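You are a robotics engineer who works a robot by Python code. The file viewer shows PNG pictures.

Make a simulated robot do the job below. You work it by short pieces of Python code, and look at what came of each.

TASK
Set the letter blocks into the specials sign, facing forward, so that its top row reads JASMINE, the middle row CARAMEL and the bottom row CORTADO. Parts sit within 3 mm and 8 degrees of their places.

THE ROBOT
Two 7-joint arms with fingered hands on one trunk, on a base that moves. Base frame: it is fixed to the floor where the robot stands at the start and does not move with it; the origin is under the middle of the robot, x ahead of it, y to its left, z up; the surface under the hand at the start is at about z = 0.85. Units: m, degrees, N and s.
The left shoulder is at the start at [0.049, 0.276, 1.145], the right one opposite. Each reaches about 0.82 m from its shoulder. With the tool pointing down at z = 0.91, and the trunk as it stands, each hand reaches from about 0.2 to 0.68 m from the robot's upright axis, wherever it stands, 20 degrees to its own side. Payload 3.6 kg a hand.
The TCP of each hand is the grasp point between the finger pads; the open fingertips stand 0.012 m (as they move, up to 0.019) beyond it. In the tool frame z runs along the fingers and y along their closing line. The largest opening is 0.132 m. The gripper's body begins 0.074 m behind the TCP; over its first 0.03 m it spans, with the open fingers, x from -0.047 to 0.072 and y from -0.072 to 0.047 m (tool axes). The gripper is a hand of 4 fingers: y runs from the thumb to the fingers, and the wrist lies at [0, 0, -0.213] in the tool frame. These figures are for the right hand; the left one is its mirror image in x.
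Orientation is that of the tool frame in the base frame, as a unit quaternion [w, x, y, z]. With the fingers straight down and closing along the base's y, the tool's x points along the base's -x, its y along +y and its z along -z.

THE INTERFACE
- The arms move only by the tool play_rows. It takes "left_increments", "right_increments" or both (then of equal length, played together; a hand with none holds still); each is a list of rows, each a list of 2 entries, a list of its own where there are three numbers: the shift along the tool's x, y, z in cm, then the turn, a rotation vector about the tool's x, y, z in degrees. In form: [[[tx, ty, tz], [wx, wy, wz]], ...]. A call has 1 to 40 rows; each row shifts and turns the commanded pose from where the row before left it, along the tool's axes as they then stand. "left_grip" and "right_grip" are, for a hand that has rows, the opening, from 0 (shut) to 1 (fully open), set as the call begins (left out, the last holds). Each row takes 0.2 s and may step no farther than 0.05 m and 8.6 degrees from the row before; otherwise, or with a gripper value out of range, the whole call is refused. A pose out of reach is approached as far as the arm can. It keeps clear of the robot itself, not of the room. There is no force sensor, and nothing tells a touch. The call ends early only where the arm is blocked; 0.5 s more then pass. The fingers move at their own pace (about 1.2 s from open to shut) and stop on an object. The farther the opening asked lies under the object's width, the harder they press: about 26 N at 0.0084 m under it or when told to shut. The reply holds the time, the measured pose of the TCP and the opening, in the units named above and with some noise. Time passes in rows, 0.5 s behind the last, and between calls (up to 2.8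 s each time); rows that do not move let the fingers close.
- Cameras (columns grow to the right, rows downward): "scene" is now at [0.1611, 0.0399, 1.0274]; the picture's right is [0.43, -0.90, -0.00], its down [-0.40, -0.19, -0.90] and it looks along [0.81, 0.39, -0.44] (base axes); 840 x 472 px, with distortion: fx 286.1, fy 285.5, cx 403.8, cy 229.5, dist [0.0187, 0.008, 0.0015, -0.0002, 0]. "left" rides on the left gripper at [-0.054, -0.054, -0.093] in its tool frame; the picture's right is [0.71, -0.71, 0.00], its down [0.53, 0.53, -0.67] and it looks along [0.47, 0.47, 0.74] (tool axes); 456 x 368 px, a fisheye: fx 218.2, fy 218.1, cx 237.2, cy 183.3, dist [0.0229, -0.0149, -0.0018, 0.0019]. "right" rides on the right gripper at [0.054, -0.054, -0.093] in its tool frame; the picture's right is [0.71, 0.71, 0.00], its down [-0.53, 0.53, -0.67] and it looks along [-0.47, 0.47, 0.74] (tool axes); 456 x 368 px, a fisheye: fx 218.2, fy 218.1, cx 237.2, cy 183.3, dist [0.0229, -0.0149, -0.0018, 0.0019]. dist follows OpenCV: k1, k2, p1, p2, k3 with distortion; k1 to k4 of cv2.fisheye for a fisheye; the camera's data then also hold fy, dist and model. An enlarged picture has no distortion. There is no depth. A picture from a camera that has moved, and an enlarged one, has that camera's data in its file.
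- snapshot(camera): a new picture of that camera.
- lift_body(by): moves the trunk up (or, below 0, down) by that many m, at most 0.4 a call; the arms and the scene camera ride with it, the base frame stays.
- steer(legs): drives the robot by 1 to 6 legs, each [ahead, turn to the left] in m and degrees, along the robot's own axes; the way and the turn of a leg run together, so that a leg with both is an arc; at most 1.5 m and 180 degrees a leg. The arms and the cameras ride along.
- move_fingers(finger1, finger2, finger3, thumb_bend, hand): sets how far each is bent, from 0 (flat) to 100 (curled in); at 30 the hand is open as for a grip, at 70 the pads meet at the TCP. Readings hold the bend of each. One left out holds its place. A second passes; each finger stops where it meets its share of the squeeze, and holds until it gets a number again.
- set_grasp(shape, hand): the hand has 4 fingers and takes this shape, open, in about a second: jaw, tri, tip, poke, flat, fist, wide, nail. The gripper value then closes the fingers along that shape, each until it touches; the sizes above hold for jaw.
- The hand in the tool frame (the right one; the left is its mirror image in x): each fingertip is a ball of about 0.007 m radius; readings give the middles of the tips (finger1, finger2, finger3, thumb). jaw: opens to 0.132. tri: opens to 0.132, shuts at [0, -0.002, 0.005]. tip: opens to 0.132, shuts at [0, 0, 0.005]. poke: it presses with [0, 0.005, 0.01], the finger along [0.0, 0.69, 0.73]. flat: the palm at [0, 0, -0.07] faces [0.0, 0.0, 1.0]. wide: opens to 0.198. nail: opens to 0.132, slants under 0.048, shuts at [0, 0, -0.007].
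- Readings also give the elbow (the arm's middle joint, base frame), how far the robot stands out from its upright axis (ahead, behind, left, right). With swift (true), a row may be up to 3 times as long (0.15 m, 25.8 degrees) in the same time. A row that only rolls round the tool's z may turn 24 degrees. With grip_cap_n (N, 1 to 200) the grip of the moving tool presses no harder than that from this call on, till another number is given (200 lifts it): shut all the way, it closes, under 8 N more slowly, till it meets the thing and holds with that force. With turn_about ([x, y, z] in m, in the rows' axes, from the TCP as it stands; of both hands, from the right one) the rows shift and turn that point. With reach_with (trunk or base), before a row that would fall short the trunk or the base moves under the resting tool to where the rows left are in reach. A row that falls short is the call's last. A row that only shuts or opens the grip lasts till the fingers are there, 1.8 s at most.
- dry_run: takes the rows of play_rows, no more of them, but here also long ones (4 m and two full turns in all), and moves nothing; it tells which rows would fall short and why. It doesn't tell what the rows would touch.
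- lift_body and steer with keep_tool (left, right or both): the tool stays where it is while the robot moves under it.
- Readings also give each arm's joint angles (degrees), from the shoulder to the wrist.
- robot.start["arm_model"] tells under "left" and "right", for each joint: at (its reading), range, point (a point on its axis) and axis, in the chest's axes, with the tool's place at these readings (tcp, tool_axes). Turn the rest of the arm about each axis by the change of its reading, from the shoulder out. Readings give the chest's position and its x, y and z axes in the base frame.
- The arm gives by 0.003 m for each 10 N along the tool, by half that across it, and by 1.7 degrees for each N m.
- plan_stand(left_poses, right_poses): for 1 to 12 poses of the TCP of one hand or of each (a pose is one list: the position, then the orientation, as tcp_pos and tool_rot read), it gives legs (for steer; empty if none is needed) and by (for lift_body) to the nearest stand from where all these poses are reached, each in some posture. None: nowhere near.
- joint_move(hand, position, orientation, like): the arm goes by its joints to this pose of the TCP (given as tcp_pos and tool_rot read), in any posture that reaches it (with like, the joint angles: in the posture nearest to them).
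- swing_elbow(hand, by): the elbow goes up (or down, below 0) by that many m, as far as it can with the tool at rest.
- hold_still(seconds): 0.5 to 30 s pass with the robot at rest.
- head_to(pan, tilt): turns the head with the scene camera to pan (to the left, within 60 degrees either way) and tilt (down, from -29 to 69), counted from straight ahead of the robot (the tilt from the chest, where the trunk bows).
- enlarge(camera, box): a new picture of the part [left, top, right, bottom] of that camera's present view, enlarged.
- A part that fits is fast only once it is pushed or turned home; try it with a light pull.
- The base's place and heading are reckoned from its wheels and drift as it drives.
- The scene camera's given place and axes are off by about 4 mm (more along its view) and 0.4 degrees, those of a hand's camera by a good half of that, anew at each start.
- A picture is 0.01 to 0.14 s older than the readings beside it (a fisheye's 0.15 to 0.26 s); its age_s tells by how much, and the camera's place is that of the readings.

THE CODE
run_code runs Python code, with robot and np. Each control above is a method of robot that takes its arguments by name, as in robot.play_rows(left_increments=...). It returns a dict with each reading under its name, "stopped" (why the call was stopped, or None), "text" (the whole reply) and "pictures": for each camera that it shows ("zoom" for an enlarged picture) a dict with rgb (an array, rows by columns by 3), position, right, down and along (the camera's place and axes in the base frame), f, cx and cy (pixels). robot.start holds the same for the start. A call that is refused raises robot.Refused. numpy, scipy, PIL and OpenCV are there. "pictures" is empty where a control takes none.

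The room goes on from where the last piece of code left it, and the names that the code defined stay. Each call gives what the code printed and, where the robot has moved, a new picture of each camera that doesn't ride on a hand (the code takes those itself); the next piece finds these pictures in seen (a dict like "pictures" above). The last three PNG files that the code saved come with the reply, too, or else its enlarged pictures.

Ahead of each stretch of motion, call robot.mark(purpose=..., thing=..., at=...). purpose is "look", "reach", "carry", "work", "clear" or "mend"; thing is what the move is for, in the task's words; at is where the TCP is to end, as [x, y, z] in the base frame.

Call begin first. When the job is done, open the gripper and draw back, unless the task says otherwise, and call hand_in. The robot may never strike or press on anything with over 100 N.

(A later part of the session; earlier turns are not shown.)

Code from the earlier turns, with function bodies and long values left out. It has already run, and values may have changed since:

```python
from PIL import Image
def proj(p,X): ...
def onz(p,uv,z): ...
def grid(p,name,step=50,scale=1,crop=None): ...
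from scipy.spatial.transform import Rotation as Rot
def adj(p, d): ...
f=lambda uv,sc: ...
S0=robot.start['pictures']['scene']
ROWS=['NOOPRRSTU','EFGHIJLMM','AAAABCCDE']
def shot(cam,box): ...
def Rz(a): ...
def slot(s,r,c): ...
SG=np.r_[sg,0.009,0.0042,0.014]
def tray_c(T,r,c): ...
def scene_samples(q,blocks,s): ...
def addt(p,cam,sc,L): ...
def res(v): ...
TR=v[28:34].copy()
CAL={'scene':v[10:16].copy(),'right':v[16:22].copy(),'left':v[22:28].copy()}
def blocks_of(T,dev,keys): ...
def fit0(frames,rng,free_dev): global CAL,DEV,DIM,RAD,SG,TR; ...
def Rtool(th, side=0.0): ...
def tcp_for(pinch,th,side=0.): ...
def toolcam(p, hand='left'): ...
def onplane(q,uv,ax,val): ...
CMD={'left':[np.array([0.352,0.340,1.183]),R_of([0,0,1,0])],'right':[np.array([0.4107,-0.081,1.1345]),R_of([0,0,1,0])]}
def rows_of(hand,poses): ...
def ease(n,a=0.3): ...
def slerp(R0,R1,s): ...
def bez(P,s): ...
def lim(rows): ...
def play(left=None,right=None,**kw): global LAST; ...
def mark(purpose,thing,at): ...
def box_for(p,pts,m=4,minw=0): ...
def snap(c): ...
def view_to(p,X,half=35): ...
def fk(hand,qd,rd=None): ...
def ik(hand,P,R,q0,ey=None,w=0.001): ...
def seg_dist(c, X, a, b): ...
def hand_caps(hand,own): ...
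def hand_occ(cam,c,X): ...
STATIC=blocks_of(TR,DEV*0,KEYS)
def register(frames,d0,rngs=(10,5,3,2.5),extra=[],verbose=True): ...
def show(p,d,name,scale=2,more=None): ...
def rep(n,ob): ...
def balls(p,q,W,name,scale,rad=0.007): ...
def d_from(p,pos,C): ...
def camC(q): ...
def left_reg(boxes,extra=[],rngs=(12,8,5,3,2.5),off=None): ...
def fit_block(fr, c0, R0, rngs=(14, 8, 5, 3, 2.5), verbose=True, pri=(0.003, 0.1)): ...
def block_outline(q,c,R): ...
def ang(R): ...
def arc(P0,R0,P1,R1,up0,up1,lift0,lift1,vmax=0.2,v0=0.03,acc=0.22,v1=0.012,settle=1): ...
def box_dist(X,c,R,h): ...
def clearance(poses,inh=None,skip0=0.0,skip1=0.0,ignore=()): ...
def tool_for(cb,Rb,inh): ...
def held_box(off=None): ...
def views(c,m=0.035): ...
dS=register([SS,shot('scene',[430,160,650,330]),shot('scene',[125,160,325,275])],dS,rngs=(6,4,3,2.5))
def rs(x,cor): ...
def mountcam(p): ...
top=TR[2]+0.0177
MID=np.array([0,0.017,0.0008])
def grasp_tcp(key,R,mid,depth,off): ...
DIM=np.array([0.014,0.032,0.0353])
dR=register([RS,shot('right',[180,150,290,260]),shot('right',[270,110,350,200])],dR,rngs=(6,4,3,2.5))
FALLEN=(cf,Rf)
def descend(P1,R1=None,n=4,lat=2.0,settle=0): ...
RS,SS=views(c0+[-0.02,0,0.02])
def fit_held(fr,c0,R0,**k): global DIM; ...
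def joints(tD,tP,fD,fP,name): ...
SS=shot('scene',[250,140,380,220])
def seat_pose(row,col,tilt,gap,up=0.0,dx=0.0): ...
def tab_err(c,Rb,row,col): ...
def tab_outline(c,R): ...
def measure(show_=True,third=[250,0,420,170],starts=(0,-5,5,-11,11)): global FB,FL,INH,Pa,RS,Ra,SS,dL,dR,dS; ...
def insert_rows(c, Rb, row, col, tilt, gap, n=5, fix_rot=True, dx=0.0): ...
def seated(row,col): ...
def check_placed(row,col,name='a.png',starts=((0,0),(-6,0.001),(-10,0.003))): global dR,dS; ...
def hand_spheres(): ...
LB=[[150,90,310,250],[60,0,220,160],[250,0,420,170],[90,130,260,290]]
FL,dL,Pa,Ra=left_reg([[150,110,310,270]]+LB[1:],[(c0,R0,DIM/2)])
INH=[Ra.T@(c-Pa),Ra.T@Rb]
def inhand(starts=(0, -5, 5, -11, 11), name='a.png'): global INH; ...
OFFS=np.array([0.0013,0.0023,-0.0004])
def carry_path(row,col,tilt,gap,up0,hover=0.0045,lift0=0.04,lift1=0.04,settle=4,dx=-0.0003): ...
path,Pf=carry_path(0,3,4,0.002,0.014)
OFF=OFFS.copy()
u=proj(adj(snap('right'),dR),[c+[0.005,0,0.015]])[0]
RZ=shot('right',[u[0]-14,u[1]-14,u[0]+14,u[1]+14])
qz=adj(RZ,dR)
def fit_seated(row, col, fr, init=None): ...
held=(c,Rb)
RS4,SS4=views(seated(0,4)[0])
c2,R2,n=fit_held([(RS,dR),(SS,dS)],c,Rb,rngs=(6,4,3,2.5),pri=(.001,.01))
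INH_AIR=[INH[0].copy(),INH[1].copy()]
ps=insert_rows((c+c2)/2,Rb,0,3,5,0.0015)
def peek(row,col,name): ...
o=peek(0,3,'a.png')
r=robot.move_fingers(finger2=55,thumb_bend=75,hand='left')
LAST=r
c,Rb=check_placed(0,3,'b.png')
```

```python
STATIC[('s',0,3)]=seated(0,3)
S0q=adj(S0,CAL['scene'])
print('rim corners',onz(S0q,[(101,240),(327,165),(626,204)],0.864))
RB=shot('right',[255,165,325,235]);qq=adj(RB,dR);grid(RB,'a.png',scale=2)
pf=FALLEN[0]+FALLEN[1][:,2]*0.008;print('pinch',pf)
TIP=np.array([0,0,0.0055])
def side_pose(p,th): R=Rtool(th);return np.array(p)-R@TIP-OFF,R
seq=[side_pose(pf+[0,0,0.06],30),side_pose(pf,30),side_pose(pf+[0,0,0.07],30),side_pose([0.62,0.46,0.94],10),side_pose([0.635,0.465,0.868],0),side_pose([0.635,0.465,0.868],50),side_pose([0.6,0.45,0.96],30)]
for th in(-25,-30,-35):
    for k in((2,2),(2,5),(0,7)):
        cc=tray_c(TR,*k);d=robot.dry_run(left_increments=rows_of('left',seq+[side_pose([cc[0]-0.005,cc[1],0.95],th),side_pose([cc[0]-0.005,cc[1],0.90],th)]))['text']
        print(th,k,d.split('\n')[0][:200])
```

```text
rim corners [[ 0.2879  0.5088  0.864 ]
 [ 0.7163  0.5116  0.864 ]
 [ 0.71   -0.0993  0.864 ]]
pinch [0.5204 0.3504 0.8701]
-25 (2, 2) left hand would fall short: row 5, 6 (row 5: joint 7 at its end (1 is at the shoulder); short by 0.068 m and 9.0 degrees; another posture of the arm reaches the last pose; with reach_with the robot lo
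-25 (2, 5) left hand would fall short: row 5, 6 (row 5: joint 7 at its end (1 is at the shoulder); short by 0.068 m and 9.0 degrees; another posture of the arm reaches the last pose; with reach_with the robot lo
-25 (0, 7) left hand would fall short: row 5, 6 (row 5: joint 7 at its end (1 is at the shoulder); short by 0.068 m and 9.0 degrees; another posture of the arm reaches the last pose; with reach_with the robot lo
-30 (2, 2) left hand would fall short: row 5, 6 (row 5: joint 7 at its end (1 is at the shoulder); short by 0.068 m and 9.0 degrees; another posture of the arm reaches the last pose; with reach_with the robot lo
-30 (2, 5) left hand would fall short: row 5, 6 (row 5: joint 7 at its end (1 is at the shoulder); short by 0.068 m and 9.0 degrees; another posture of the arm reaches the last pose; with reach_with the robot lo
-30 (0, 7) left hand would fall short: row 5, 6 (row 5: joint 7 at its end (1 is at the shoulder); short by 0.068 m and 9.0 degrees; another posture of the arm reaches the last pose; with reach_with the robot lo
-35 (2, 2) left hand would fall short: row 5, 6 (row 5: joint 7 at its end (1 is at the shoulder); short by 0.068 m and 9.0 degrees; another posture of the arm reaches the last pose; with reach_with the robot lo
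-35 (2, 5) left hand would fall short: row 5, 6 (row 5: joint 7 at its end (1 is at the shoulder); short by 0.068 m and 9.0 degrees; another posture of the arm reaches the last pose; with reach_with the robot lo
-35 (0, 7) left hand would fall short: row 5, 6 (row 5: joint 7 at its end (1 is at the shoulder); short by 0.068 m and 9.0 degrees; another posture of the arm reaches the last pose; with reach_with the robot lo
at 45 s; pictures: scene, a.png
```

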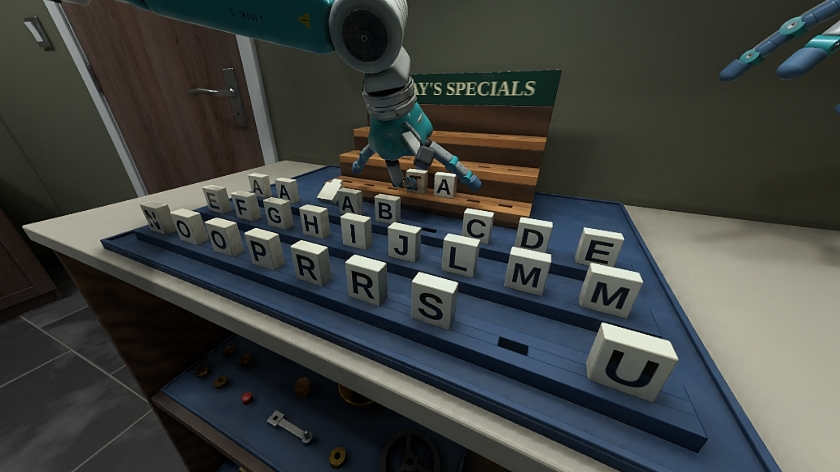

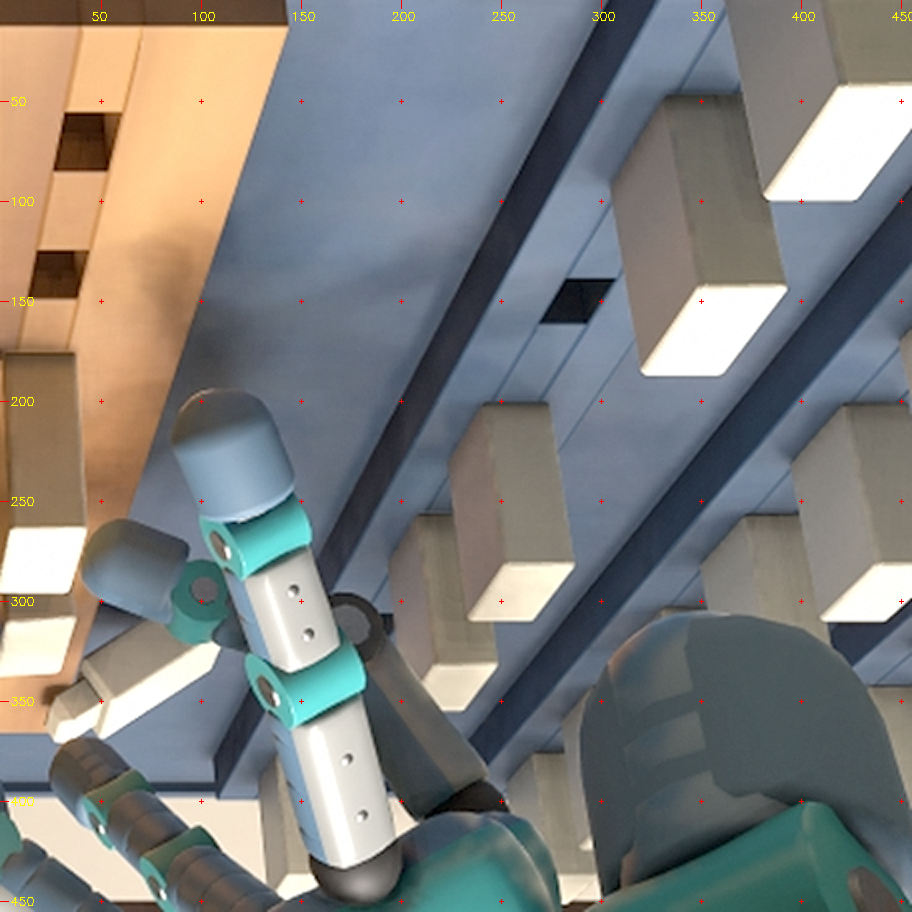

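```python
def side_pose(p,th,yaw=0): R=Rz(np.radians(yaw))@Rtool(th);return np.array(p)-R@TIP-OFF,R
print('rail',onz(qq,f([(645,0),(330,570)],2),0.8722),'floor edge',onz(qq,f([(595,0),(300,570)],2),0.859))
for spot,yaw,al in(([0.59,0.445,0.868],20,48),([0.60,0.44,0.868],0,45),([0.47,0.58,0.859],30,52),([0.50,0.57,0.859],20,52)):
    spot=np.array(spot)
    seq=[side_pose(pf+[0,0,0.06],30),side_pose(pf,30),side_pose(pf+[0,0,0.07],30),side_pose(spot+[0,0,0.06],5,yaw),side_pose(spot,0,yaw),side_pose(spot,al,yaw),side_pose(spot+[0,0,0.09],30,yaw)]
    print(spot,robot.dry_run(left_increments=rows_of('left',seq))['text'].split('\n')[0][:150])
    for th in(-28,-35):
      for k in((2,2),(2,5),(0,7)):
        cc=tray_c(TR,*k);d=robot.dry_run(left_increments=rows_of('left',seq+[side_pose([cc[0]-0.005,cc[1],0.96],th),side_pose([cc[0]-0.005,cc[1],0.90],th)]))['text']
        print('   ',th,k,d.split('\n')[0][:150])
```

```text
rail [[0.4884 0.0463 0.8722]
 [0.4917 0.2893 0.8722]] floor edge [[0.4886 0.0664 0.859 ]
 [0.4914 0.3243 0.859 ]]
[0.59  0.445 0.868] every row is in reach
    -28 (2, 2) every row is in reach
    -28 (2, 5) every row is in reach
    -28 (0, 7) every row is in reach
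    -35 (2, 2) every row is in reach
    -35 (2, 5) every row is in reach
    -35 (0, 7) every row is in reach
[0.6   0.44  0.868] every row is in reach
    -28 (2, 2) every row is in reach
    -28 (2, 5) every row is in reach
    -28 (0, 7) every row is in reach
    -35 (2, 2) every row is in reach
    -35 (2, 5) every row is in reach
    -35 (0, 7) every row is in reach
[0.47  0.58  0.859] every row is in reach
    -28 (2, 2) every row is in reach
    -28 (2, 5) every row is in reach
    -28 (0, 7) every row is in reach
    -35 (2, 2) every row is in reach
    -35 (2, 5) every row is in reach
    -35 (0, 7) every row is in reach
[0.5   0.57  0.859] every row is in reach
    -28 (2, 2) every row is in reach
    -28 (2, 5) every row is in reach
    -28 (0, 7) every row is in reach
    -35 (2, 2) every row is in reach
    -35 (2, 5) every row is in reach
    -35 (0, 7) every row is in reach
at 45 s; pictures: scene
```

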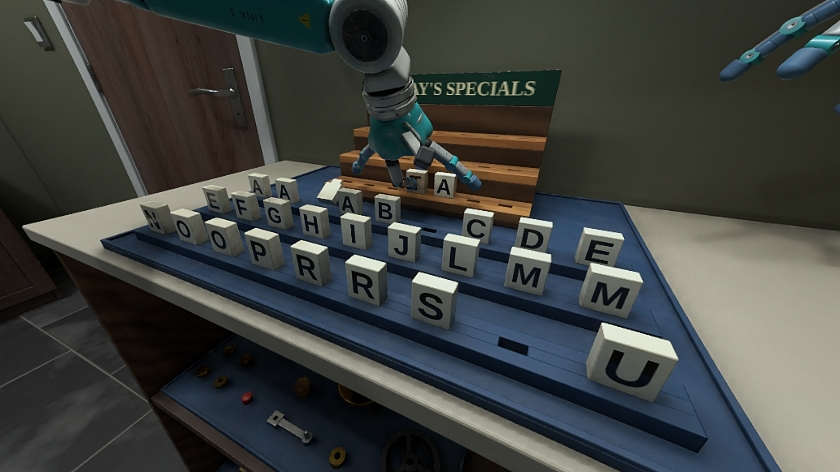

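```python
OFFT=np.array([0.0003,0.0018,-0.0003]);UNREF=[(0,3)];DATA=[]
def reach_ok(poses):
    d=robot.dry_run(left_increments=rows_of('left',poses))['text'];return d.startswith('every row'),d.split('\n')[0][:200]
def to_pick(key,lean=20,depth=0.009,up0=0.022):
    global OFF,FL,dL,Pa,Ra,INH,LAST
    name='letter block '+ROWS[key[0]][key[1]];OFF=OFFT.copy();R=Rtool(lean)
    Pg=grasp_tcp(key,R,MID,depth,OFF);Phv=Pg+[0.0009,0,0.018+depth]
    for k in range(8):
        path=arc(*CMD['left'],Phv,R,up0,0.005,0.018+0.008*k,0.022+0.008*k,v0=0.03,acc=0.22,settle=3)
        cl=clearance(path,None,up0*0.9,0.006)
        if cl['hand'][0]>0.005: break
    print(name,'rows',len(path),'k',k,cl['hand'],lim(rows_of('left',path)))
    ok,d=reach_ok(path+[(Pg,R)]);assert ok,d
    mark('reach',name,Pg)
    r=play(path);assert not r['stopped']
    FL,dL,Pa,Ra=left_reg(LB)
    cA=STATIC[key][0];e=Pa+Ra@MID-[cA[0],cA[1],top];print(' mid',(e*1000).round(1),r['left_bend']);DATA.append(('hover',key,CMD['left'][0].copy(),Pa-CMD['left'][0]))
    if np.abs(Pa-CMD['left'][0]-OFF).max()>0.0022: show(FL[0],dL,'a.png');raise RuntimeError('hover off')
    close_on(key,e,depth)
def close_on(key,e,depth):
    global OFF,FL,dL,Pa,Ra,INH,LAST
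    P0,R=CMD['left'];OFF=Pa-P0
    Pg=P0+np.array([0.0004,0,-depth])-e;Pm=P0+np.array([0.0009,0,0])-e*[1,1,0]
    ps=[(np.array([*(Pm+(Pg-Pm)*w)[:2],P0[2]+(Pg[2]-P0[2])*s]),R) for s,w in zip(ease(4,0.45),(0,0,0.5,1))]
    r=play(ps);assert not r['stopped']
    r=robot.move_fingers(finger2=58.3,thumb_bend=80.3,hand='left');LAST=r;print(' grip',r['left_bend'],r['left_fingertips'][1::2])
    c0,R0=STATIC.pop(key);P,R=CMD['left'];INH=[R.T@(c0+[0.001,0,0]-P-OFF),R.T@R0]
    n=inhand(starts=(0,3,-3),name='c.png')
    assert n>=35
def to_hover(row,col,name,tilt=5,gap=0.0015,hover=0.0045):
    global OFF,INH
    INH=[np.array([INH[0][0],min(INH[0][1],INH_AIR[0][1]+0.0004),INH[0][2]]),INH[1]]
    path,Pf=carry_path(row,col,tilt,gap,0.026,hover=hover,settle=4)
    mark('carry',name,Pf)
    r=play(path);assert not r['stopped'];OFF=OFFS.copy()
    return look_hover(row,col)
def refine_placed():
    for k in list(UNREF):
        c0,R0=STATIC.pop(('s',)+k);a,b=views(c0)
        o=fit_seated(*k,[(a,dR),(b,dS)])
        print(' seated',k,((o[0]-c0)*1000).round(1),ang(o[1]),o[2])
        if o[2]>=55: STATIC[('s',)+k]=o[:2];UNREF.remove(k)
        else: STATIC[('s',)+k]=(c0,R0)
def look_hover(row,col):
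    global dS,dR
    n=inhand(name=None);print(' bend',LAST['left_bend'])
    if n<35: inhand(name='a.png');raise RuntimeError('block not seen in hand')
    c,Rb=held_box();ex=[(c-Rb[:,2]*0.006,Rb,DIM/2+[0,0,0.006])]
    dS=register([shot('scene',[330,100,560,230]),shot('scene',[430,160,650,330]),shot('scene',[125,160,325,275])],dS,rngs=(6,4,3,2.5),extra=ex,verbose=False)
    dR=register([shot('right',[180,150,290,260])],dR,rngs=(5,3,2.5),extra=ex,verbose=False)
    STATIC['held']=(c,Rb);refine_placed();STATIC.pop('held')
    c,Rb=measure(starts=(0,3,-3))
    c2,R2,n=fit_held([(RS,dR),(SS,dS)],c,Rb,rngs=(6,4,3,2.5),pri=(.001,.01),verbose=False)
    print(' tab tip rel slot',tab_err(c,Rb,row,col),'outside only',tab_err(c2,R2,row,col),n);DATA.append(('sign',(row,col),CMD['left'][0].copy(),Pa-CMD['left'][0]))
    return (c+c2)/2,Rb,np.linalg.norm(c-c2)
def set_in(row,col,name,c,Rb,tilt=5,gap=0.0015,rel=(55,75)):
    global LAST
    ps=insert_rows(c,Rb,row,col,tilt,gap);mark('carry',name,ps[-1][0])
    r=play(ps);assert not r['stopped']
    o=peek(row,col,'b.png');assert o[0][2]<0.0045 and o[1]>=12
    mark('clear',name,CMD['left'][0])
    r=robot.move_fingers(finger2=rel[0],thumb_bend=rel[1],hand='left');LAST=r;print(' open',r['clock'],r['left_bend'])
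    c,Rb=check_placed(row,col,'b.png',starts=((0,0),(-4,0.0005)))
    STATIC[('s',row,col)]=seated(row,col);UNREF.append((row,col))
to_pick((2,7))
c,Rb,dis=to_hover(0,5,'letter block D');print(dis)
```

```text
letter block D rows 14 k 0 (0.0071, ('s', 0, 3), 1) (np.float64(3.8330158823628313), np.float64(2.06170008537848))
left t 47.9 stopped None read-cmd mm [ 1.8 -0.1  2.8] deg [-0.17 -0.46  0.1 ]
 reg left n 196 med 0.23 in 0.9 d [ 1.7  0.1 -2.2  0.7  2.6 -1.6]
 actual-cmd mm [0.57 1.59 0.79] deg [ 0.13 -0.33  0.07]
 mid [ 1.1 -0.2 19.2] [5.0, 55.0, 5.0, 75.0]
left t 49.0 stopped None read-cmd mm [0.4 0.2 1.3] deg [-0.16 -0.44  0.02]
 grip [5.0, 56.0, 5.0, 77.0] [[0.0, 0.0286, 0.0065], [-0.0007, 0.0056, -0.0019]]
 inhand n 67 [ 0.12 14.55  8.9 ] phi 22.0 ang [0.1 2.  0.5] change [ 0.11 -0.06 -0.14]
 carry rows 15 k 0 {'hand': (0.0182, ('sign', 1), 8), 'block': (0.0147, ('s', 0, 4), 8)} end {'hand': (0.0103, ('sign', 1), 0), 'block': (1, None)}
left t 53.3 stopped None read-cmd mm [ 1.  -0.4  1.2] deg [-0.06 -0.02 -0.07]
 inhand n 52 [-0.11 13.91  8.71] phi 21.1 ang [ 0.4 -5.9 -1.3] change [-0.22  0.83 -0.19]
 bend [5.0, 56.0, 5.0, 78.0]
 seated (0, 3) [ 0.2  0.6 -0. ] [ 0.  -0.1  0.5] 66
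 reg left n 140 med 0.25 in 0.88 d [ 2.8 -0.6 -1.7  1.4 -4.  -7.7]
 actual-cmd mm [0.01 0.93 0.06] deg [-0.11 -0.28 -0.12]
 block fit [('left', 59, 56, 0.27), ('right', 61, 57, 0.22), ('scene', 54, 19, 1.05)]
 left only 53 [ 0.1  0.1 -0.1] [ 0.1 -5.7 -1.1] | block [0.5686 0.1158 0.918 ] ang [-0.1 -4.6 -0.1] in hand [-0.2  13.91  8.55] phi 22.6 change [-0.09 -0.   -0.17]
 tab tip rel slot [-0.6  -1.79  5.74] outside only [-0.63 -1.88  6.06] 114
0.00042423754413330753
at 53 s; pictures: scene, c.png, a.png
```

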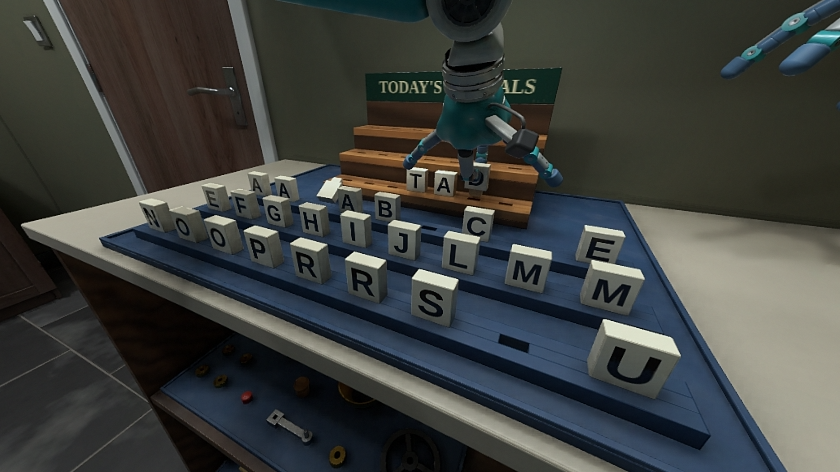

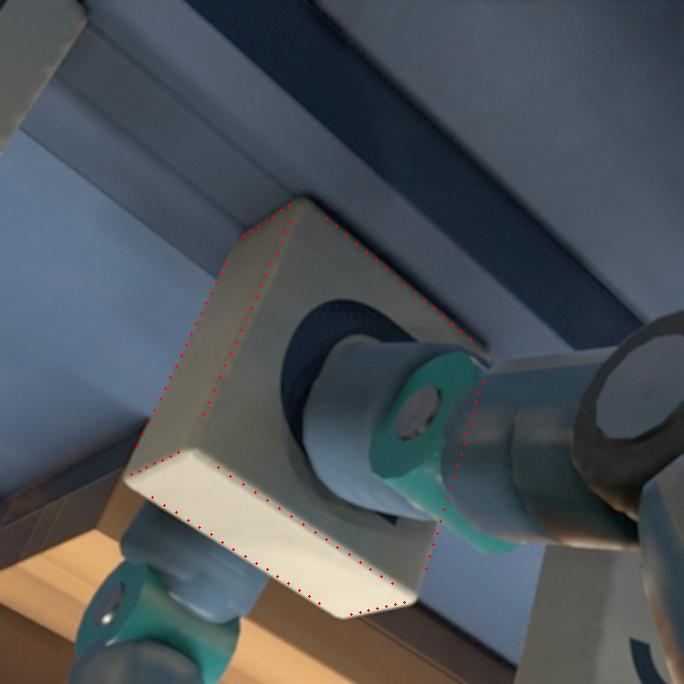

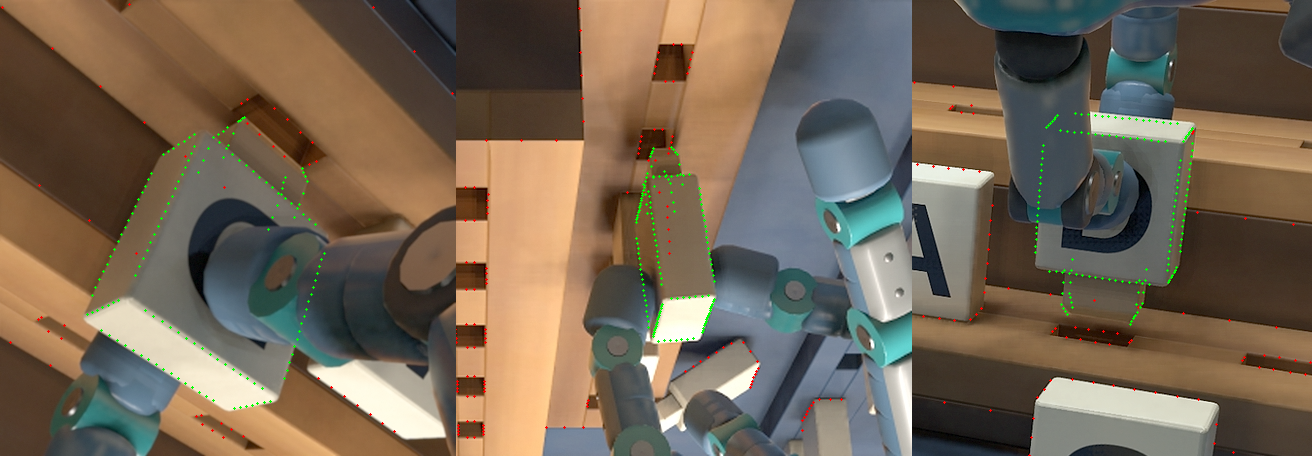

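```python
set_in(0,5,'letter block D',c,Rb)
for key in((0,1),(0,2),(0,4),(0,5)):
    for lean in(20,18,16,14):
        R=Rtool(lean);Pg=grasp_tcp(key,R,MID,0.009,OFFT)
        ok,d=reach_ok([(Pg+[0.05,0,0.07],R),(Pg+[-0.006,0,0.06],R),(Pg+[-0.006,0,0.03],R),(Pg+[-0.006,0,0],R)])
        if ok: break
    print(key,lean,ok)
```

```text
left t 54.6 stopped None read-cmd mm [ 1.2 -1.6  1.3] deg [ 0.07 -0.06 -0.06]
 in slot [-2.4  0.1  1.7] [ 0.1 -3.7 -0.6] 33
 open 55.5 [5.0, 55.0, 5.0, 75.0]
 placed (0, 5) off mm [-0.9  0.3  0.4] ang [ 0.3 -1.7  0.7] n 103
(0, 1) 20 True
(0, 2) 14 False
(0, 4) 14 False
(0, 5) 14 True
at 56 s; pictures: scene, b.png
```

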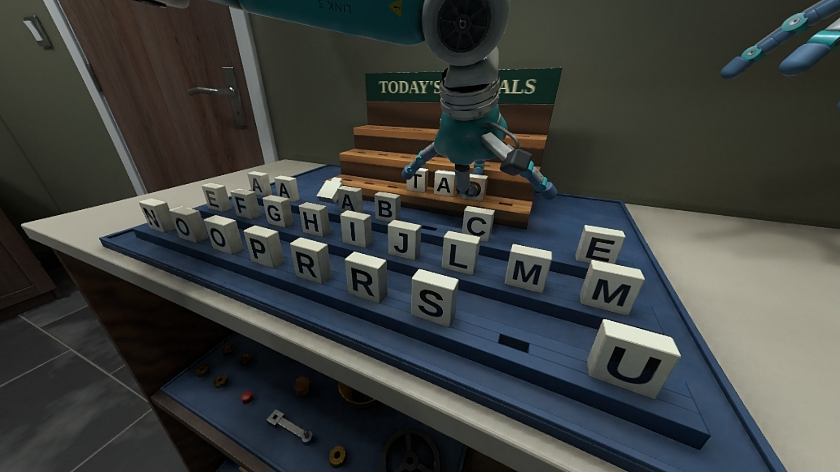

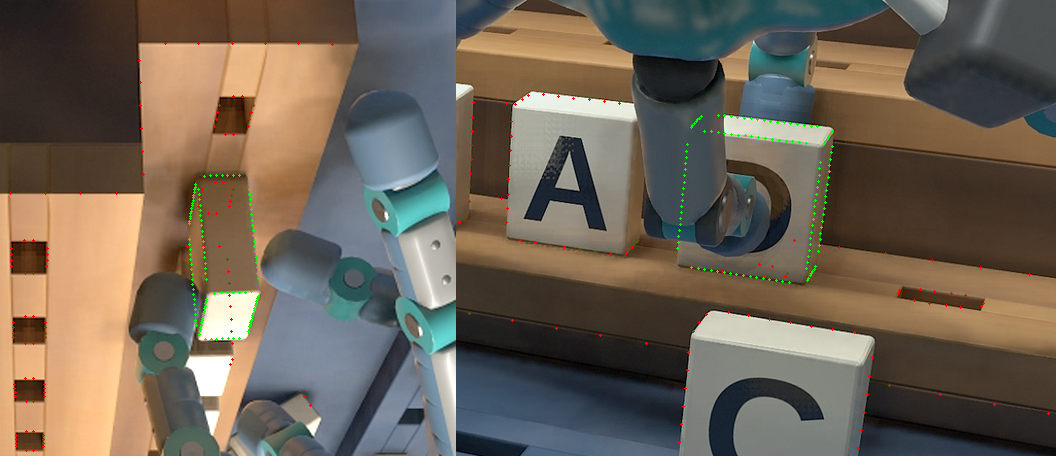

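```python
for key in((0,2),(0,4),(0,5)):
    for lean,side in((20,0),(20,8),(20,-8),(16,0),(16,8),(16,-8),(12,0),(10,0)):
        R=Rtool(lean,side);Pg=grasp_tcp(key,R,MID,0.009,OFFT)
        ok,d=reach_ok([(Pg+[0.06,0,0.07],R),(Pg+[-0.001,0,0.045],R),(Pg+[-0.001,0,0.02],R),(Pg+[-0.001,0,0],R)])
        wr=Pg-R[:,2]*0.213;print(key,lean,side,round(float(np.linalg.norm(wr+[0,0,0.03]-[0.049,0.276,1.143])),3),d[:130])
```

```text
(0, 2) 20 0 0.197 left hand would fall short: row 2, 3, 4 (row 2: joint 4 at its end (1 is at the shoulder); short by 0.051 m and 0.0 degrees; the l
(0, 2) 20 8 0.206 left hand would fall short: row 2, 3, 4 (row 2: joint 4 at its end (1 is at the shoulder); short by 0.043 m and 0.0 degrees; anoth
(0, 2) 20 -8 0.191 left hand would fall short: row 2, 3, 4 (row 2: joint 4 at its end (1 is at the shoulder); short by 0.053 m and 0.0 degrees; the l
(0, 2) 16 0 0.209 left hand would fall short: row 2, 3, 4 (row 2: joint 4 at its end (1 is at the shoulder); short by 0.03 m and 0.0 degrees; anothe
(0, 2) 16 8 0.219 left hand would fall short: row 2, 3, 4 (row 2: joint 4 at its end (1 is at the shoulder); short by 0.012 m and 0.0 degrees; anoth
(0, 2) 16 -8 0.204 left hand would fall short: row 2, 3, 4 (row 2: joint 4 at its end (1 is at the shoulder); short by 0.043 m and 0.0 degrees; anoth
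(0, 2) 12 0 0.223 left hand would fall short: row 2, 3, 4 (row 2: joint 4 at its end (1 is at the shoulder); short by 0.02 m and 0.0 degrees; anothe
(0, 2) 10 0 0.23 every row is in reach
(0, 4) 20 0 0.199 left hand would fall short: row 2, 3, 4 (row 2: joint 3, 4 at its end (1 is at the shoulder); short by 0.036 m and 2.0 degrees; th
(0, 4) 20 8 0.192 left hand would fall short: row 2, 3, 4 (row 2: joint 4 at its end (1 is at the shoulder); short by 0.054 m and 0.0 degrees; the l
(0, 4) 20 -8 0.209 left hand would fall short: row 2, 3, 4 (row 2: joint 4, 6 at its end (1 is at the shoulder); short by 0.036 m and 0.0 degrees; th
(0, 4) 16 0 0.211 left hand would fall short: row 2, 3, 4 (row 2: joint 4 at its end (1 is at the shoulder); short by 0.031 m and 0.0 degrees; the l
(0, 4) 16 8 0.205 left hand would fall short: row 2, 3, 4 (row 2: joint 4 at its end (1 is at the shoulder); short by 0.04 m and 0.0 degrees; anothe
(0, 4) 16 -8 0.221 left hand would fall short: row 2, 3, 4 (row 2: joint 4, 6 at its end (1 is at the shoulder); short by 0.021 m and 0.0 degrees; th
(0, 4) 12 0 0.225 left hand would fall short: row 2, 3, 4 (row 2: joint 4 at its end (1 is at the shoulder); short by 0.02 m and 0.0 degrees; the la
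(0, 4) 10 0 0.232 left hand would fall short: row 2, 3, 4 (row 2: joint 4 at its end (1 is at the shoulder); short by 0.009 m and 0.0 degrees; the l
(0, 5) 20 0 0.225 left hand would fall short: row 2, 3, 4 (row 2: joint 4 at its end (1 is at the shoulder); short by 0.019 m and 0.0 degrees; the l
(0, 5) 20 8 0.212 left hand would fall short: row 2, 3, 4 (row 2: joint 4, 6 at its end (1 is at the shoulder); short by 0.03 m and 0.0 degrees; the
(0, 5) 20 -8 0.241 every row is in reach
(0, 5) 16 0 0.236 every row is in reach
(0, 5) 16 8 0.223 left hand would fall short: row 2, 3, 4 (row 2: joint 4 at its end (1 is at the shoulder); short by 0.019 m and 0.0 degrees; the l
(0, 5) 16 -8 0.252 every row is in reach
(0, 5) 12 0 0.248 every row is in reach
(0, 5) 10 0 0.255 every row is in reach
at 56 s; pictures: scene
```

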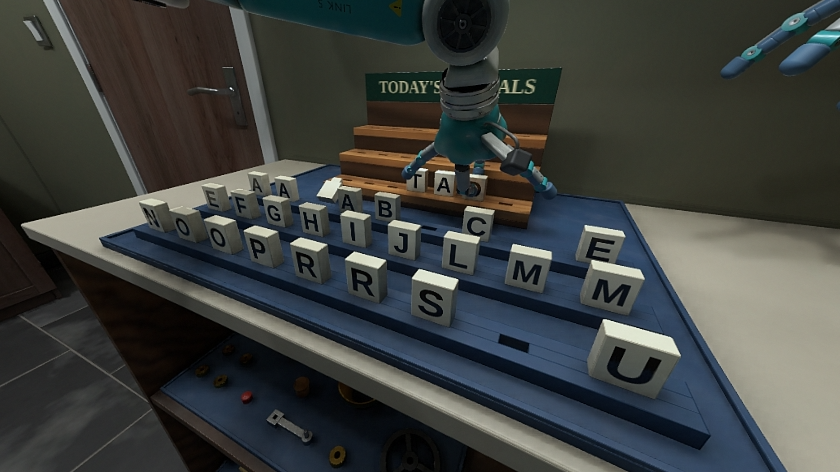

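```python
GR={'hi':dict(mid=MID,num=(58.3,80.3),xd=0.0009,xf=0.0004,ymax=0.0138),'lo':dict(mid=np.array([0,0.012,0.0024]),num=(60.6,77),xd=-0.0025,xf=-0.0006,ymax=0.012)}
def to_pick(key,lean=20,depth=0.009,up0=0.022,g='hi',lift1=0.022):
    global OFF,FL,dL,Pa,Ra,INH,LAST,G
    G=GR[g];name='letter block '+ROWS[key[0]][key[1]];OFF=OFFT.copy();R=Rtool(lean)
    Pg=grasp_tcp(key,R,G['mid'],depth,OFF);Phv=Pg+[G['xd'],0,0.017+depth]
    for k in range(8):
        path=arc(*CMD['left'],Phv,R,up0,0.005,0.018+0.008*k,lift1+0.008*k,v0=0.03,acc=0.22,settle=3)
        cl=clearance(path,None,up0*0.9,0.006)
        if cl['hand'][0]>0.005: break
    print(name,'rows',len(path),'k',k,cl['hand'],np.round(lim(rows_of('left',path)),1))
    ok,d=reach_ok(path+[(Pg,R)]);assert ok,d
    mark('reach',name,Pg)
    r=play(path);assert not r['stopped']
    FL,dL,Pa,Ra=left_reg(LB)
    cA=STATIC[key][0];e=Pa+Ra@G['mid']-[cA[0],cA[1],top];print(' mid',(e*1000).round(1),r['left_bend'],'right elbow y',r['right_elbow'][1]);DATA.append(('hover',key,CMD['left'][0].copy(),Pa-CMD['left'][0]))
    if np.abs(Pa-CMD['left'][0]-OFF).max()>0.0022: show(FL[0],dL,'a.png');raise RuntimeError('hover off')
    close_on(key,e,depth)
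def close_on(key,e,depth):
    global OFF,FL,dL,Pa,Ra,INH,LAST
    P0,R=CMD['left'];OFF=Pa-P0
    Pg=P0+np.array([G['xf'],0,-depth])-e;Pm=P0+np.array([G['xd'],0,0])-e*[1,1,0]
    ps=[(np.array([*(Pm+(Pg-Pm)*w)[:2],P0[2]+(Pg[2]-P0[2])*s]),R) for s,w in zip(ease(4,0.45),(0,0,0.5,1))]
    r=play(ps);assert not r['stopped']
    r=robot.move_fingers(finger2=G['num'][0],thumb_bend=G['num'][1],hand='left');LAST=r;print(' grip',r['left_bend'],r['left_fingertips'][1::2])
    c0,R0=STATIC.pop(key);P,R=CMD['left'];INH=[R.T@(c0+[0.001,0,0]-P-OFF),R.T@R0]
    n=inhand(starts=(0,3,-3),name='c.png')
    assert n>=35
def to_hover(row,col,name,tilt=5,gap=0.0015,hover=0.004,wait=0):
    global OFF,INH,OFFS
    y=slot(SG,row,col)[1];OFFS=np.array([0.0003+(y-0.1)*0.005,0.0009+(y-0.1)*0.006,0.0])
    INH=[INH[0]-[0,0.0007,0],INH[1]]
    path,Pf=carry_path(row,col,tilt,gap,0.026,hover=hover,settle=4,dx=0.0 if row<2 else -0.0005)
    mark('carry',name,Pf)
    r=play([tuple(CMD['left'])]*wait+path);assert not r['stopped'];OFF=OFFS.copy()
    return look_hover(row,col)
to_pick((0,1))
c,Rb,dis=to_hover(0,6,'letter block O');print(dis)
```

```text
letter block O rows 18 k 0 (0.0061, ('s', 0, 5), 1) [3.9 1.1]
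left t 60.1 stopped None read-cmd mm [ 0.8  1.2 -0.9] deg [-0.1  -0.12 -0.3 ]
 reg left n 390 med 0.2 in 0.91 d [ 2.3  0.8 -2.4  1.6  3.1 -2.8]
 actual-cmd mm [ 0.19  2.19 -0.59] deg [ 0.2  -0.04 -0.28]
 mid [ 0.8  0.3 16.7] [5.0, 55.0, 5.0, 75.0] right elbow y -0.3435
left t 61.4 stopped None read-cmd mm [ 0.8 -0.5 -1.1] deg [-0.18 -0.2  -0.31]
 grip [5.0, 57.0, 5.0, 78.0] [[0.0003, 0.0287, 0.0059], [0.0004, 0.0056, -0.003]]
 inhand n 55 [ 1.18 13.99  8.54] phi 20.4 ang [0.  0.4 0.9] change [ 1.27 -0.61 -0.58]
 carry rows 22 k 2 {'hand': (0.0144, ('sign', 1), 16), 'block': (0.0074, ('s', 0, 5), 14)} end {'hand': (0.0087, ('sign', 1), 0), 'block': (1, None)}
Traceback (most recent call last):
  File "code66", line 38, in <module>
    c,Rb,dis=to_hover(0,6,'letter block O');print(dis)
             ~~~~~~~~^^^^^^^^^^^^^^^^^^^^^^
  File "code66", line 33, in to_hover
    path,Pf=carry_path(row,col,tilt,gap,0.026,hover=hover,settle=4,dx=0.0 if row<2 else -0.0005)
            ~~~~~~~~~~^^^^^^^^^^^^^^^^^^^^^^^^^^^^^^^^^^^^^^^^^^^^^^^^^^^^^^^^^^^^^^^^^^^^^^^^^^
  File "code58", line 10, in carry_path
    d=robot.dry_run(left_increments=rows_of('left',path+[(Pf-OFFS,Rh)]))['text'];assert d.startswith('every row'),d
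                                                                                        ~~~~~~~~~~~~^^^^^^^^^^^^^
AssertionError: left hand would fall short: row 9, 10, 11, 12, 13, 14, 15, 16, 17, 23 (row 9: joint 1, 2 at its end (1 is at the shoulder); short by 0.009 m and 0.0 degrees; another posture of the arm reaches the last pose; with reach_with the robot looks for a place from which the rows are in reach)
left fingertips at the last pose, as now bent (base frame): [[0.547, -0.026, 0.915], [0.583, 0.07, 0.912], [0.552, 0.168, 0.914], [0.558, 0.07, 0.91]]
at 63 s; pictures: scene, c.png
```

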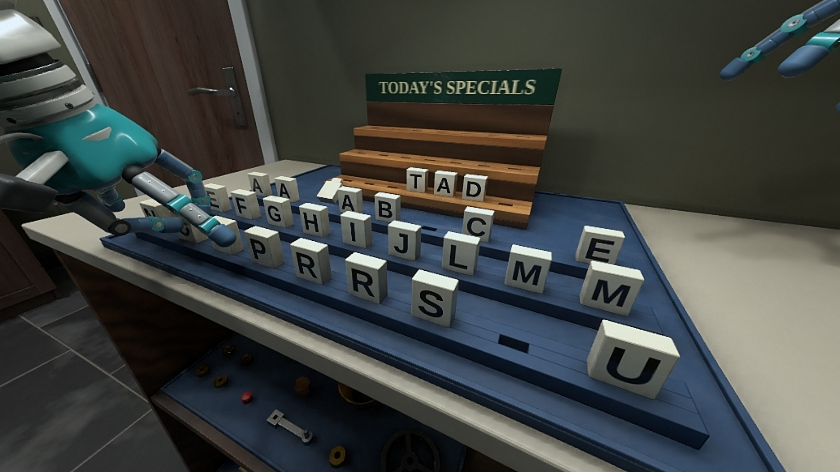

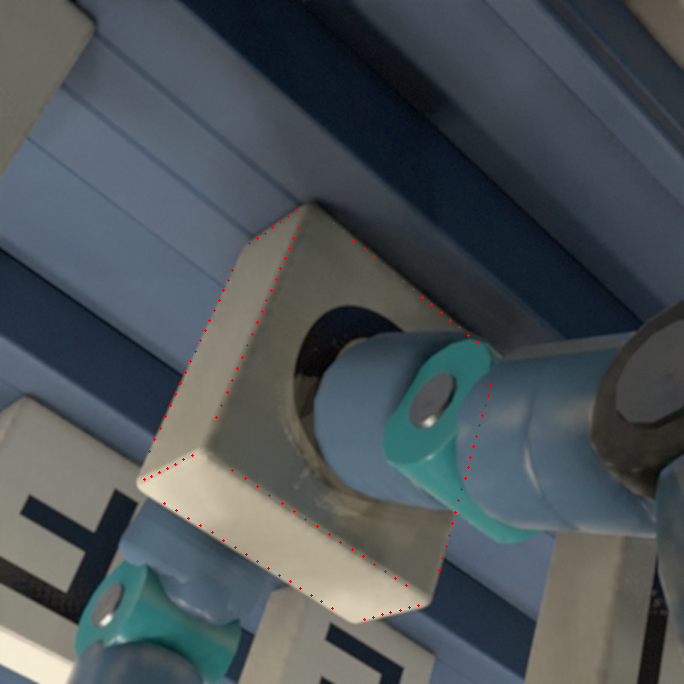

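```python
print(LAST['left_joint angles'],LAST['left_elbow'],LAST['stands out'])
def arc(P0,R0,P1,R1,up0,up1,lift0,lift1,vmax=0.2,v0=0.03,acc=0.22,v1=0.012,settle=1,bow=None):
    z=np.array([0,0,1.]);A=P0+z*up0;B=P1+z*up1;bow=BOW if bow is None else bow
    D=[P0+(A-P0)*t for t in np.linspace(0,1,20)[:-1]]
    h=(B-A)*[1,1,0]
    D+=[bez([A,A+z*lift0,A+z*lift0+h*0.3+bow[0],B+z*lift1-h*0.3+bow[1],B+z*lift1,B],t) for t in np.linspace(0,1,200)]
    D+=[B+(P1-B)*t for t in np.linspace(0,1,20)[1:]]
    D=np.array(D);s=np.r_[0,np.cumsum(np.linalg.norm(np.diff(D,axis=0),axis=1))]+np.arange(len(D))*1e-9;L=s[-1]
    v=np.minimum(vmax,np.minimum(np.sqrt(v0**2+2*acc*s),np.sqrt(v1**2+2*acc*0.7*np.maximum(L-s,0))))
    t=np.r_[0,np.cumsum(np.diff(s)/((v[1:]+v[:-1])/2))];n=int(np.ceil(t[-1]/0.2))
    ss=np.interp(np.arange(1,n+1)/n*t[-1],t,s);sa,sb=s[19],s[218]
    out=[]
    for x in ss:
        u=np.clip((x-sa)/(sb-sa),0,1);out.append((np.array([np.interp(x,s,D[:,k]) for k in range(3)]),slerp(R0,R1,u*u*(3-2*u))))
    out[-1]=(np.array(P1,float),R1)
    return out+[out[-1]]*settle
BOW=np.zeros((2,3))
for col in(6,1):
  Pf,Rh=seat_pose(0,col,5,0.0015);Phv=Pf+[0,0,0.0145]
  for b in([[0,0,0],[0,0,0]],[[0.06,0.06,0],[0,0,0]],[[0.1,0.1,0],[0.0,0.04,0]],[[0.12,0.14,0],[0.03,0.1,0]]):
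    path=arc(*CMD['left'],Phv,Rh,0.026,0.008,0.05,0.05,bow=np.array(b))
    print(col,b,reach_ok(path))
```

```text
[-15.7, 101.8, 4.8, 143.9, -110.9, 61.0, -121.7] [0.0456, 0.5911, 1.1803] [0.678, 0.25, 0.662, 0.42]
6 [[0, 0, 0], [0, 0, 0]] (False, 'left hand would fall short: row 9, 10, 11, 12, 13, 14, 15, 16 (row 9: joint 1, 2 at its end (1 is at the shoulder); short by 0.03 m and 0.0 degrees; another posture of the arm reaches the last pose; w')
6 [[0.06, 0.06, 0], [0, 0, 0]] (False, 'left hand would fall short: row 9, 10, 11, 12, 13, 14, 15, 16 (row 9: joint 1, 2 at its end (1 is at the shoulder); short by 0.027 m and 0.0 degrees; another posture of the arm reaches the last pose; ')
6 [[0.1, 0.1, 0], [0.0, 0.04, 0]] (False, 'left hand would fall short: row 9, 10, 11, 12, 13, 14, 15, 16 (row 9: joint 1, 2 at its end (1 is at the shoulder); short by 0.024 m and 0.0 degrees; another posture of the arm reaches the last pose; ')
6 [[0.12, 0.14, 0], [0.03, 0.1, 0]] (False, 'left hand would fall short: row 10, 11, 12, 13, 14, 15, 16, 17 (row 10: joint 1, 2 at its end (1 is at the shoulder); short by 0.041 m and 1.0 degrees; another posture of the arm reaches the last pose')
1 [[0, 0, 0], [0, 0, 0]] (False, 'left hand would fall short: row 10, 11, 12 (row 10: joint 1, 2 at its end (1 is at the shoulder); short by 0.023 m and 0.0 degrees; another posture of the arm reaches the last pose; with reach_with th')
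1 [[0.06, 0.06, 0], [0, 0, 0]] (False, 'left hand would fall short: row 10, 11, 12, 13 (row 10: joint 1, 2 at its end (1 is at the shoulder); short by 0.005 m and 0.0 degrees; another posture of the arm reaches the last pose; with reach_wit')
1 [[0.1, 0.1, 0], [0.0, 0.04, 0]] (False, 'left hand would fall short: row 11, 12, 13 (row 11: joint 1, 2 at its end (1 is at the shoulder); short by 0.024 m and 0.0 degrees; another posture of the arm reaches the last pose; with reach_with th')
1 [[0.12, 0.14, 0], [0.03, 0.1, 0]] (False, 'left hand would fall short: row 11, 12, 13, 14 (row 11: joint 1, 2 at its end (1 is at the shoulder); short by 0.008 m and 0.0 degrees; another posture of the arm reaches the last pose; with reach_wit')
at 63 s; pictures: scene
```

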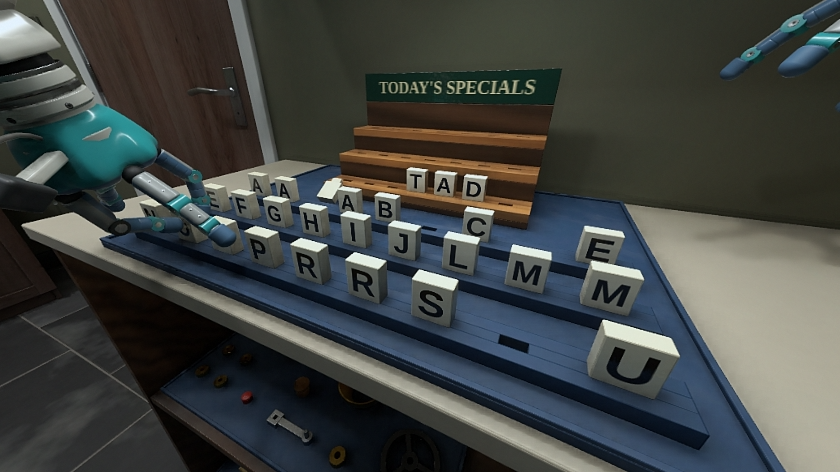

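```python
Pf,Rh=seat_pose(0,6,5,0.0015);Phv=Pf+[0,0,0.0145];P0,R0=CMD['left']
for h in(0.03,0.045,0.055,0.07):
  for dx,dy in((0.05,0),(0.1,0),(0.1,-0.08),(0.1,0.06)):
    ps=[(P0+[0,0,h],R0),(P0+[dx/2,dy/2,h],R0),(P0+[dx,dy,h],R0),(np.array([0.52,0.25,P0[2]+h]),Rh),(Phv+[0,0,0.03],Rh),(Phv,Rh)]
    print(h,dx,dy,reach_ok(ps)[1][:110])
```

```text
0.03 0.05 0 left hand would fall short: row 4, 5, 6 (row 4: joint 1, 2 at its end (1 is at the shoulder); short by 0.055 m
0.03 0.1 0 left hand would fall short: row 4, 5, 6 (row 4: joint 1, 2 at its end (1 is at the shoulder); short by 0.057 m
0.03 0.1 -0.08 left hand would fall short: row 4, 5, 6 (row 4: joint 1, 2 at its end (1 is at the shoulder); short by 0.06 m 
0.03 0.1 0.06 left hand would fall short: row 4, 5, 6 (row 4: joint 1, 2 at its end (1 is at the shoulder); short by 0.056 m
0.045 0.05 0 left hand would fall short: row 4, 5, 6 (row 4: joint 1, 2 at its end (1 is at the shoulder); short by 0.047 m
0.045 0.1 0 left hand would fall short: row 4, 5, 6 (row 4: joint 1, 2 at its end (1 is at the shoulder); short by 0.049 m
0.045 0.1 -0.08 left hand would fall short: row 4, 5, 6 (row 4: joint 1, 2 at its end (1 is at the shoulder); short by 0.05 m 
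0.045 0.1 0.06 left hand would fall short: row 4, 5, 6 (row 4: joint 1, 2 at its end (1 is at the shoulder); short by 0.048 m
0.055 0.05 0 left hand would fall short: row 4, 5, 6 (row 4: joint 1, 2 at its end (1 is at the shoulder); short by 0.04 m 
0.055 0.1 0 left hand would fall short: row 4, 5, 6 (row 4: joint 1, 2 at its end (1 is at the shoulder); short by 0.042 m
0.055 0.1 -0.08 left hand would fall short: row 4, 5, 6 (row 4: joint 1, 2 at its end (1 is at the shoulder); short by 0.043 m
0.055 0.1 0.06 left hand would fall short: row 4, 5, 6 (row 4: joint 1, 2 at its end (1 is at the shoulder); short by 0.043 m
0.07 0.05 0 left hand would fall short: row 4, 5, 6 (row 4: joint 1, 2 at its end (1 is at the shoulder); short by 0.033 m
0.07 0.1 0 left hand would fall short: row 4, 5, 6 (row 4: joint 1, 2 at its end (1 is at the shoulder); short by 0.034 m
0.07 0.1 -0.08 left hand would fall short: row 4, 5, 6 (row 4: joint 1, 2 at its end (1 is at the shoulder); short by 0.036 m
0.07 0.1 0.06 left hand would fall short: row 4, 5, 6 (row 4: joint 1, 2 at its end (1 is at the shoulder); short by 0.036 m
at 63 s; pictures: scene
```

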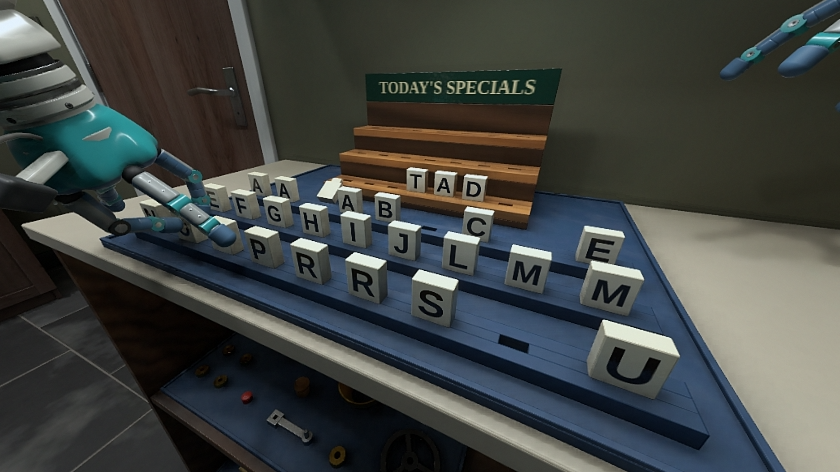

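```python
mark('carry','letter block O',CMD['left'][0])
r=robot.swing_elbow(hand='left',by=-0.07);LAST=r;print(r['clock'],r['stopped'],r['left_joint angles'],r['left_elbow'],(np.array(r['left_tcp_pos'])-CMD['left'][0])*1000,r['left_bend'])
inhand(name='c.png')
for l in(0.04,0.06):
    path=arc(*CMD['left'],Phv,Rh,0.026,0.008,l,l);print(reach_ok(path))
```

```text
63.0 None [-15.7, 101.8, 4.8, 143.9, -111.0, 61.0, -121.7] [0.0456, 0.5911, 1.1803] [ 0.9394 -0.3911 -1.2037] [5.0, 56.0, 5.0, 80.0]
 inhand n 55 [ 1.17 14.42  8.72] phi 21.5 ang [0.1 1.5 1. ] change [-0.01  1.13  0.18]
(False, 'left hand would fall short: row 8, 9, 10, 11, 12, 13, 14, 15 (row 8: joint 1, 2 at its end (1 is at the shoulder); short by 0.017 m and 0.0 degrees; another posture of the arm reaches the last pose; w')
(False, 'left hand would fall short: row 9, 10, 11, 12, 13, 14, 15, 16 (row 9: joint 1, 2 at its end (1 is at the shoulder); short by 0.028 m and 0.0 degrees; another posture of the arm reaches the last pose; ')
at 63 s; pictures: scene, c.png
```

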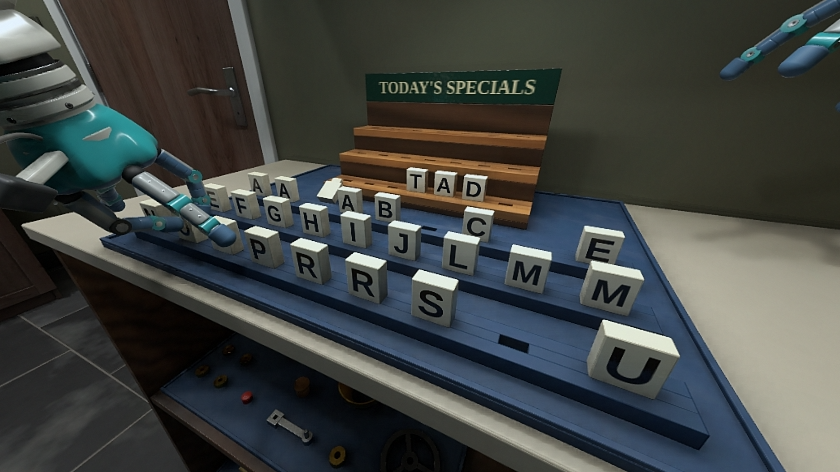

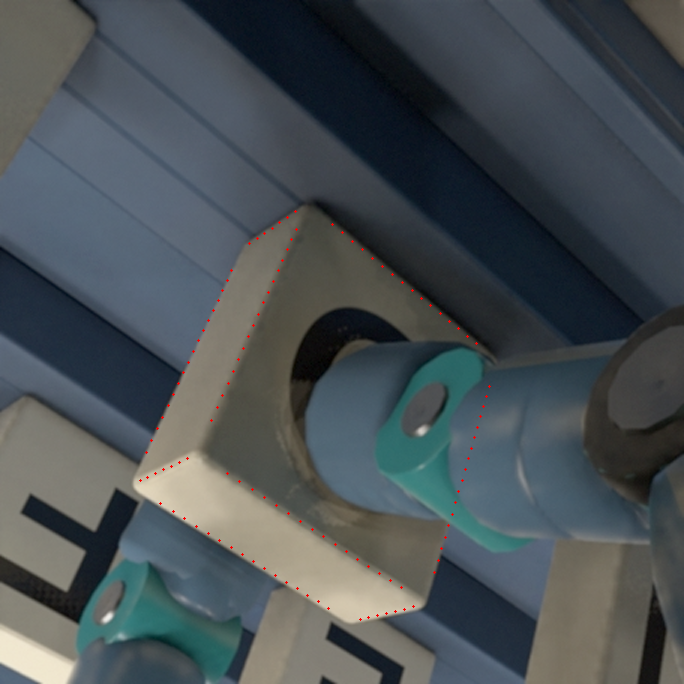

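```python
P0,R0=CMD['left'];pin0=P0+R0@MID
def via(pin,lean,side=0): R=Rtool(lean,side);return (np.array(pin)-R@MID,R)
up=(P0+[0,0,0.03],R0);end=[via([0.52,0.2,0.975],26),(Phv+[0,0,0.03],Rh),(Phv,Rh)]
c_={'inward':[via([0.335,0.37,0.955],20),via([0.355,0.30,0.96],20),via([0.375,0.22,0.96],20)],
'inward2':[via([0.33,0.37,0.955],16),via([0.335,0.30,0.96],10),via([0.335,0.2,0.96],8)],
'high':[via([0.33,0.39,1.0],20),via([0.40,0.36,1.03],20)],
'high2':[via([0.33,0.39,1.05],20),via([0.45,0.33,1.06],20)],
'lowwrist':[via([0.36,0.39,0.955],30),via([0.42,0.37,0.955],38),via([0.5,0.3,0.96],38)],
'out':[via([0.34,0.45,0.955],20),via([0.45,0.5,0.96],20)],
'side+':[via([0.34,0.39,0.955],20,12),via([0.42,0.34,0.96],20,15)],
'side-':[via([0.35,0.39,0.955],20,-12),via([0.42,0.34,0.96],20,-15)]}
for k,v in c_.items(): print(k,reach_ok([up]+v+end)[1][:140])
```

```text
inward left hand would fall short: row 5, 6, 7 (row 5: joint 1, 2 at its end (1 is at the shoulder); short by 0.117 m and 5.0 degrees; another post
inward2 left hand would fall short: row 4, 5, 6, 7 (row 4: joint 1, 2 at its end (1 is at the shoulder); short by 0.004 m and 0.0 degrees; another p
high left hand would fall short: row 4, 5, 6 (row 4: joint 1, 2 at its end (1 is at the shoulder); short by 0.057 m and 1.0 degrees; another post
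high2 left hand would fall short: row 4, 5, 6 (row 4: joint 1, 2 at its end (1 is at the shoulder); short by 0.061 m and 3.0 degrees; another post
lowwrist left hand would fall short: row 5, 6, 7 (row 5: joint 1, 2 at its end (1 is at the shoulder); short by 0.063 m and 7.0 degrees; another post
out left hand would fall short: row 4, 5, 6 (row 4: joint 1, 2 at its end (1 is at the shoulder); short by 0.068 m and 1.0 degrees; another post
side+ every row is in reach
side- left hand would fall short: row 4, 5, 6 (row 4: joint 1, 2 at its end (1 is at the shoulder); short by 0.088 m and 8.0 degrees; another post
at 63 s; pictures: scene
```

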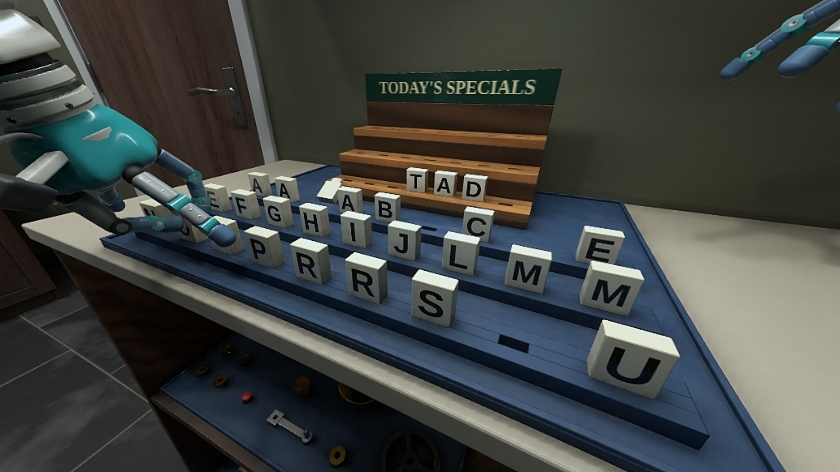

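```python
import inspect
from PIL import Image
r=robot.snapshot(camera='scene');Image.fromarray(r['pictures']['scene']['rgb']).save('a.png')
r=robot.snapshot(camera='left');Image.fromarray(r['pictures']['left']['rgb']).resize((912,736)).save('b.png')
print(r['text'])
```

```text
taken
at 63 s; pictures: a.png, b.png
```

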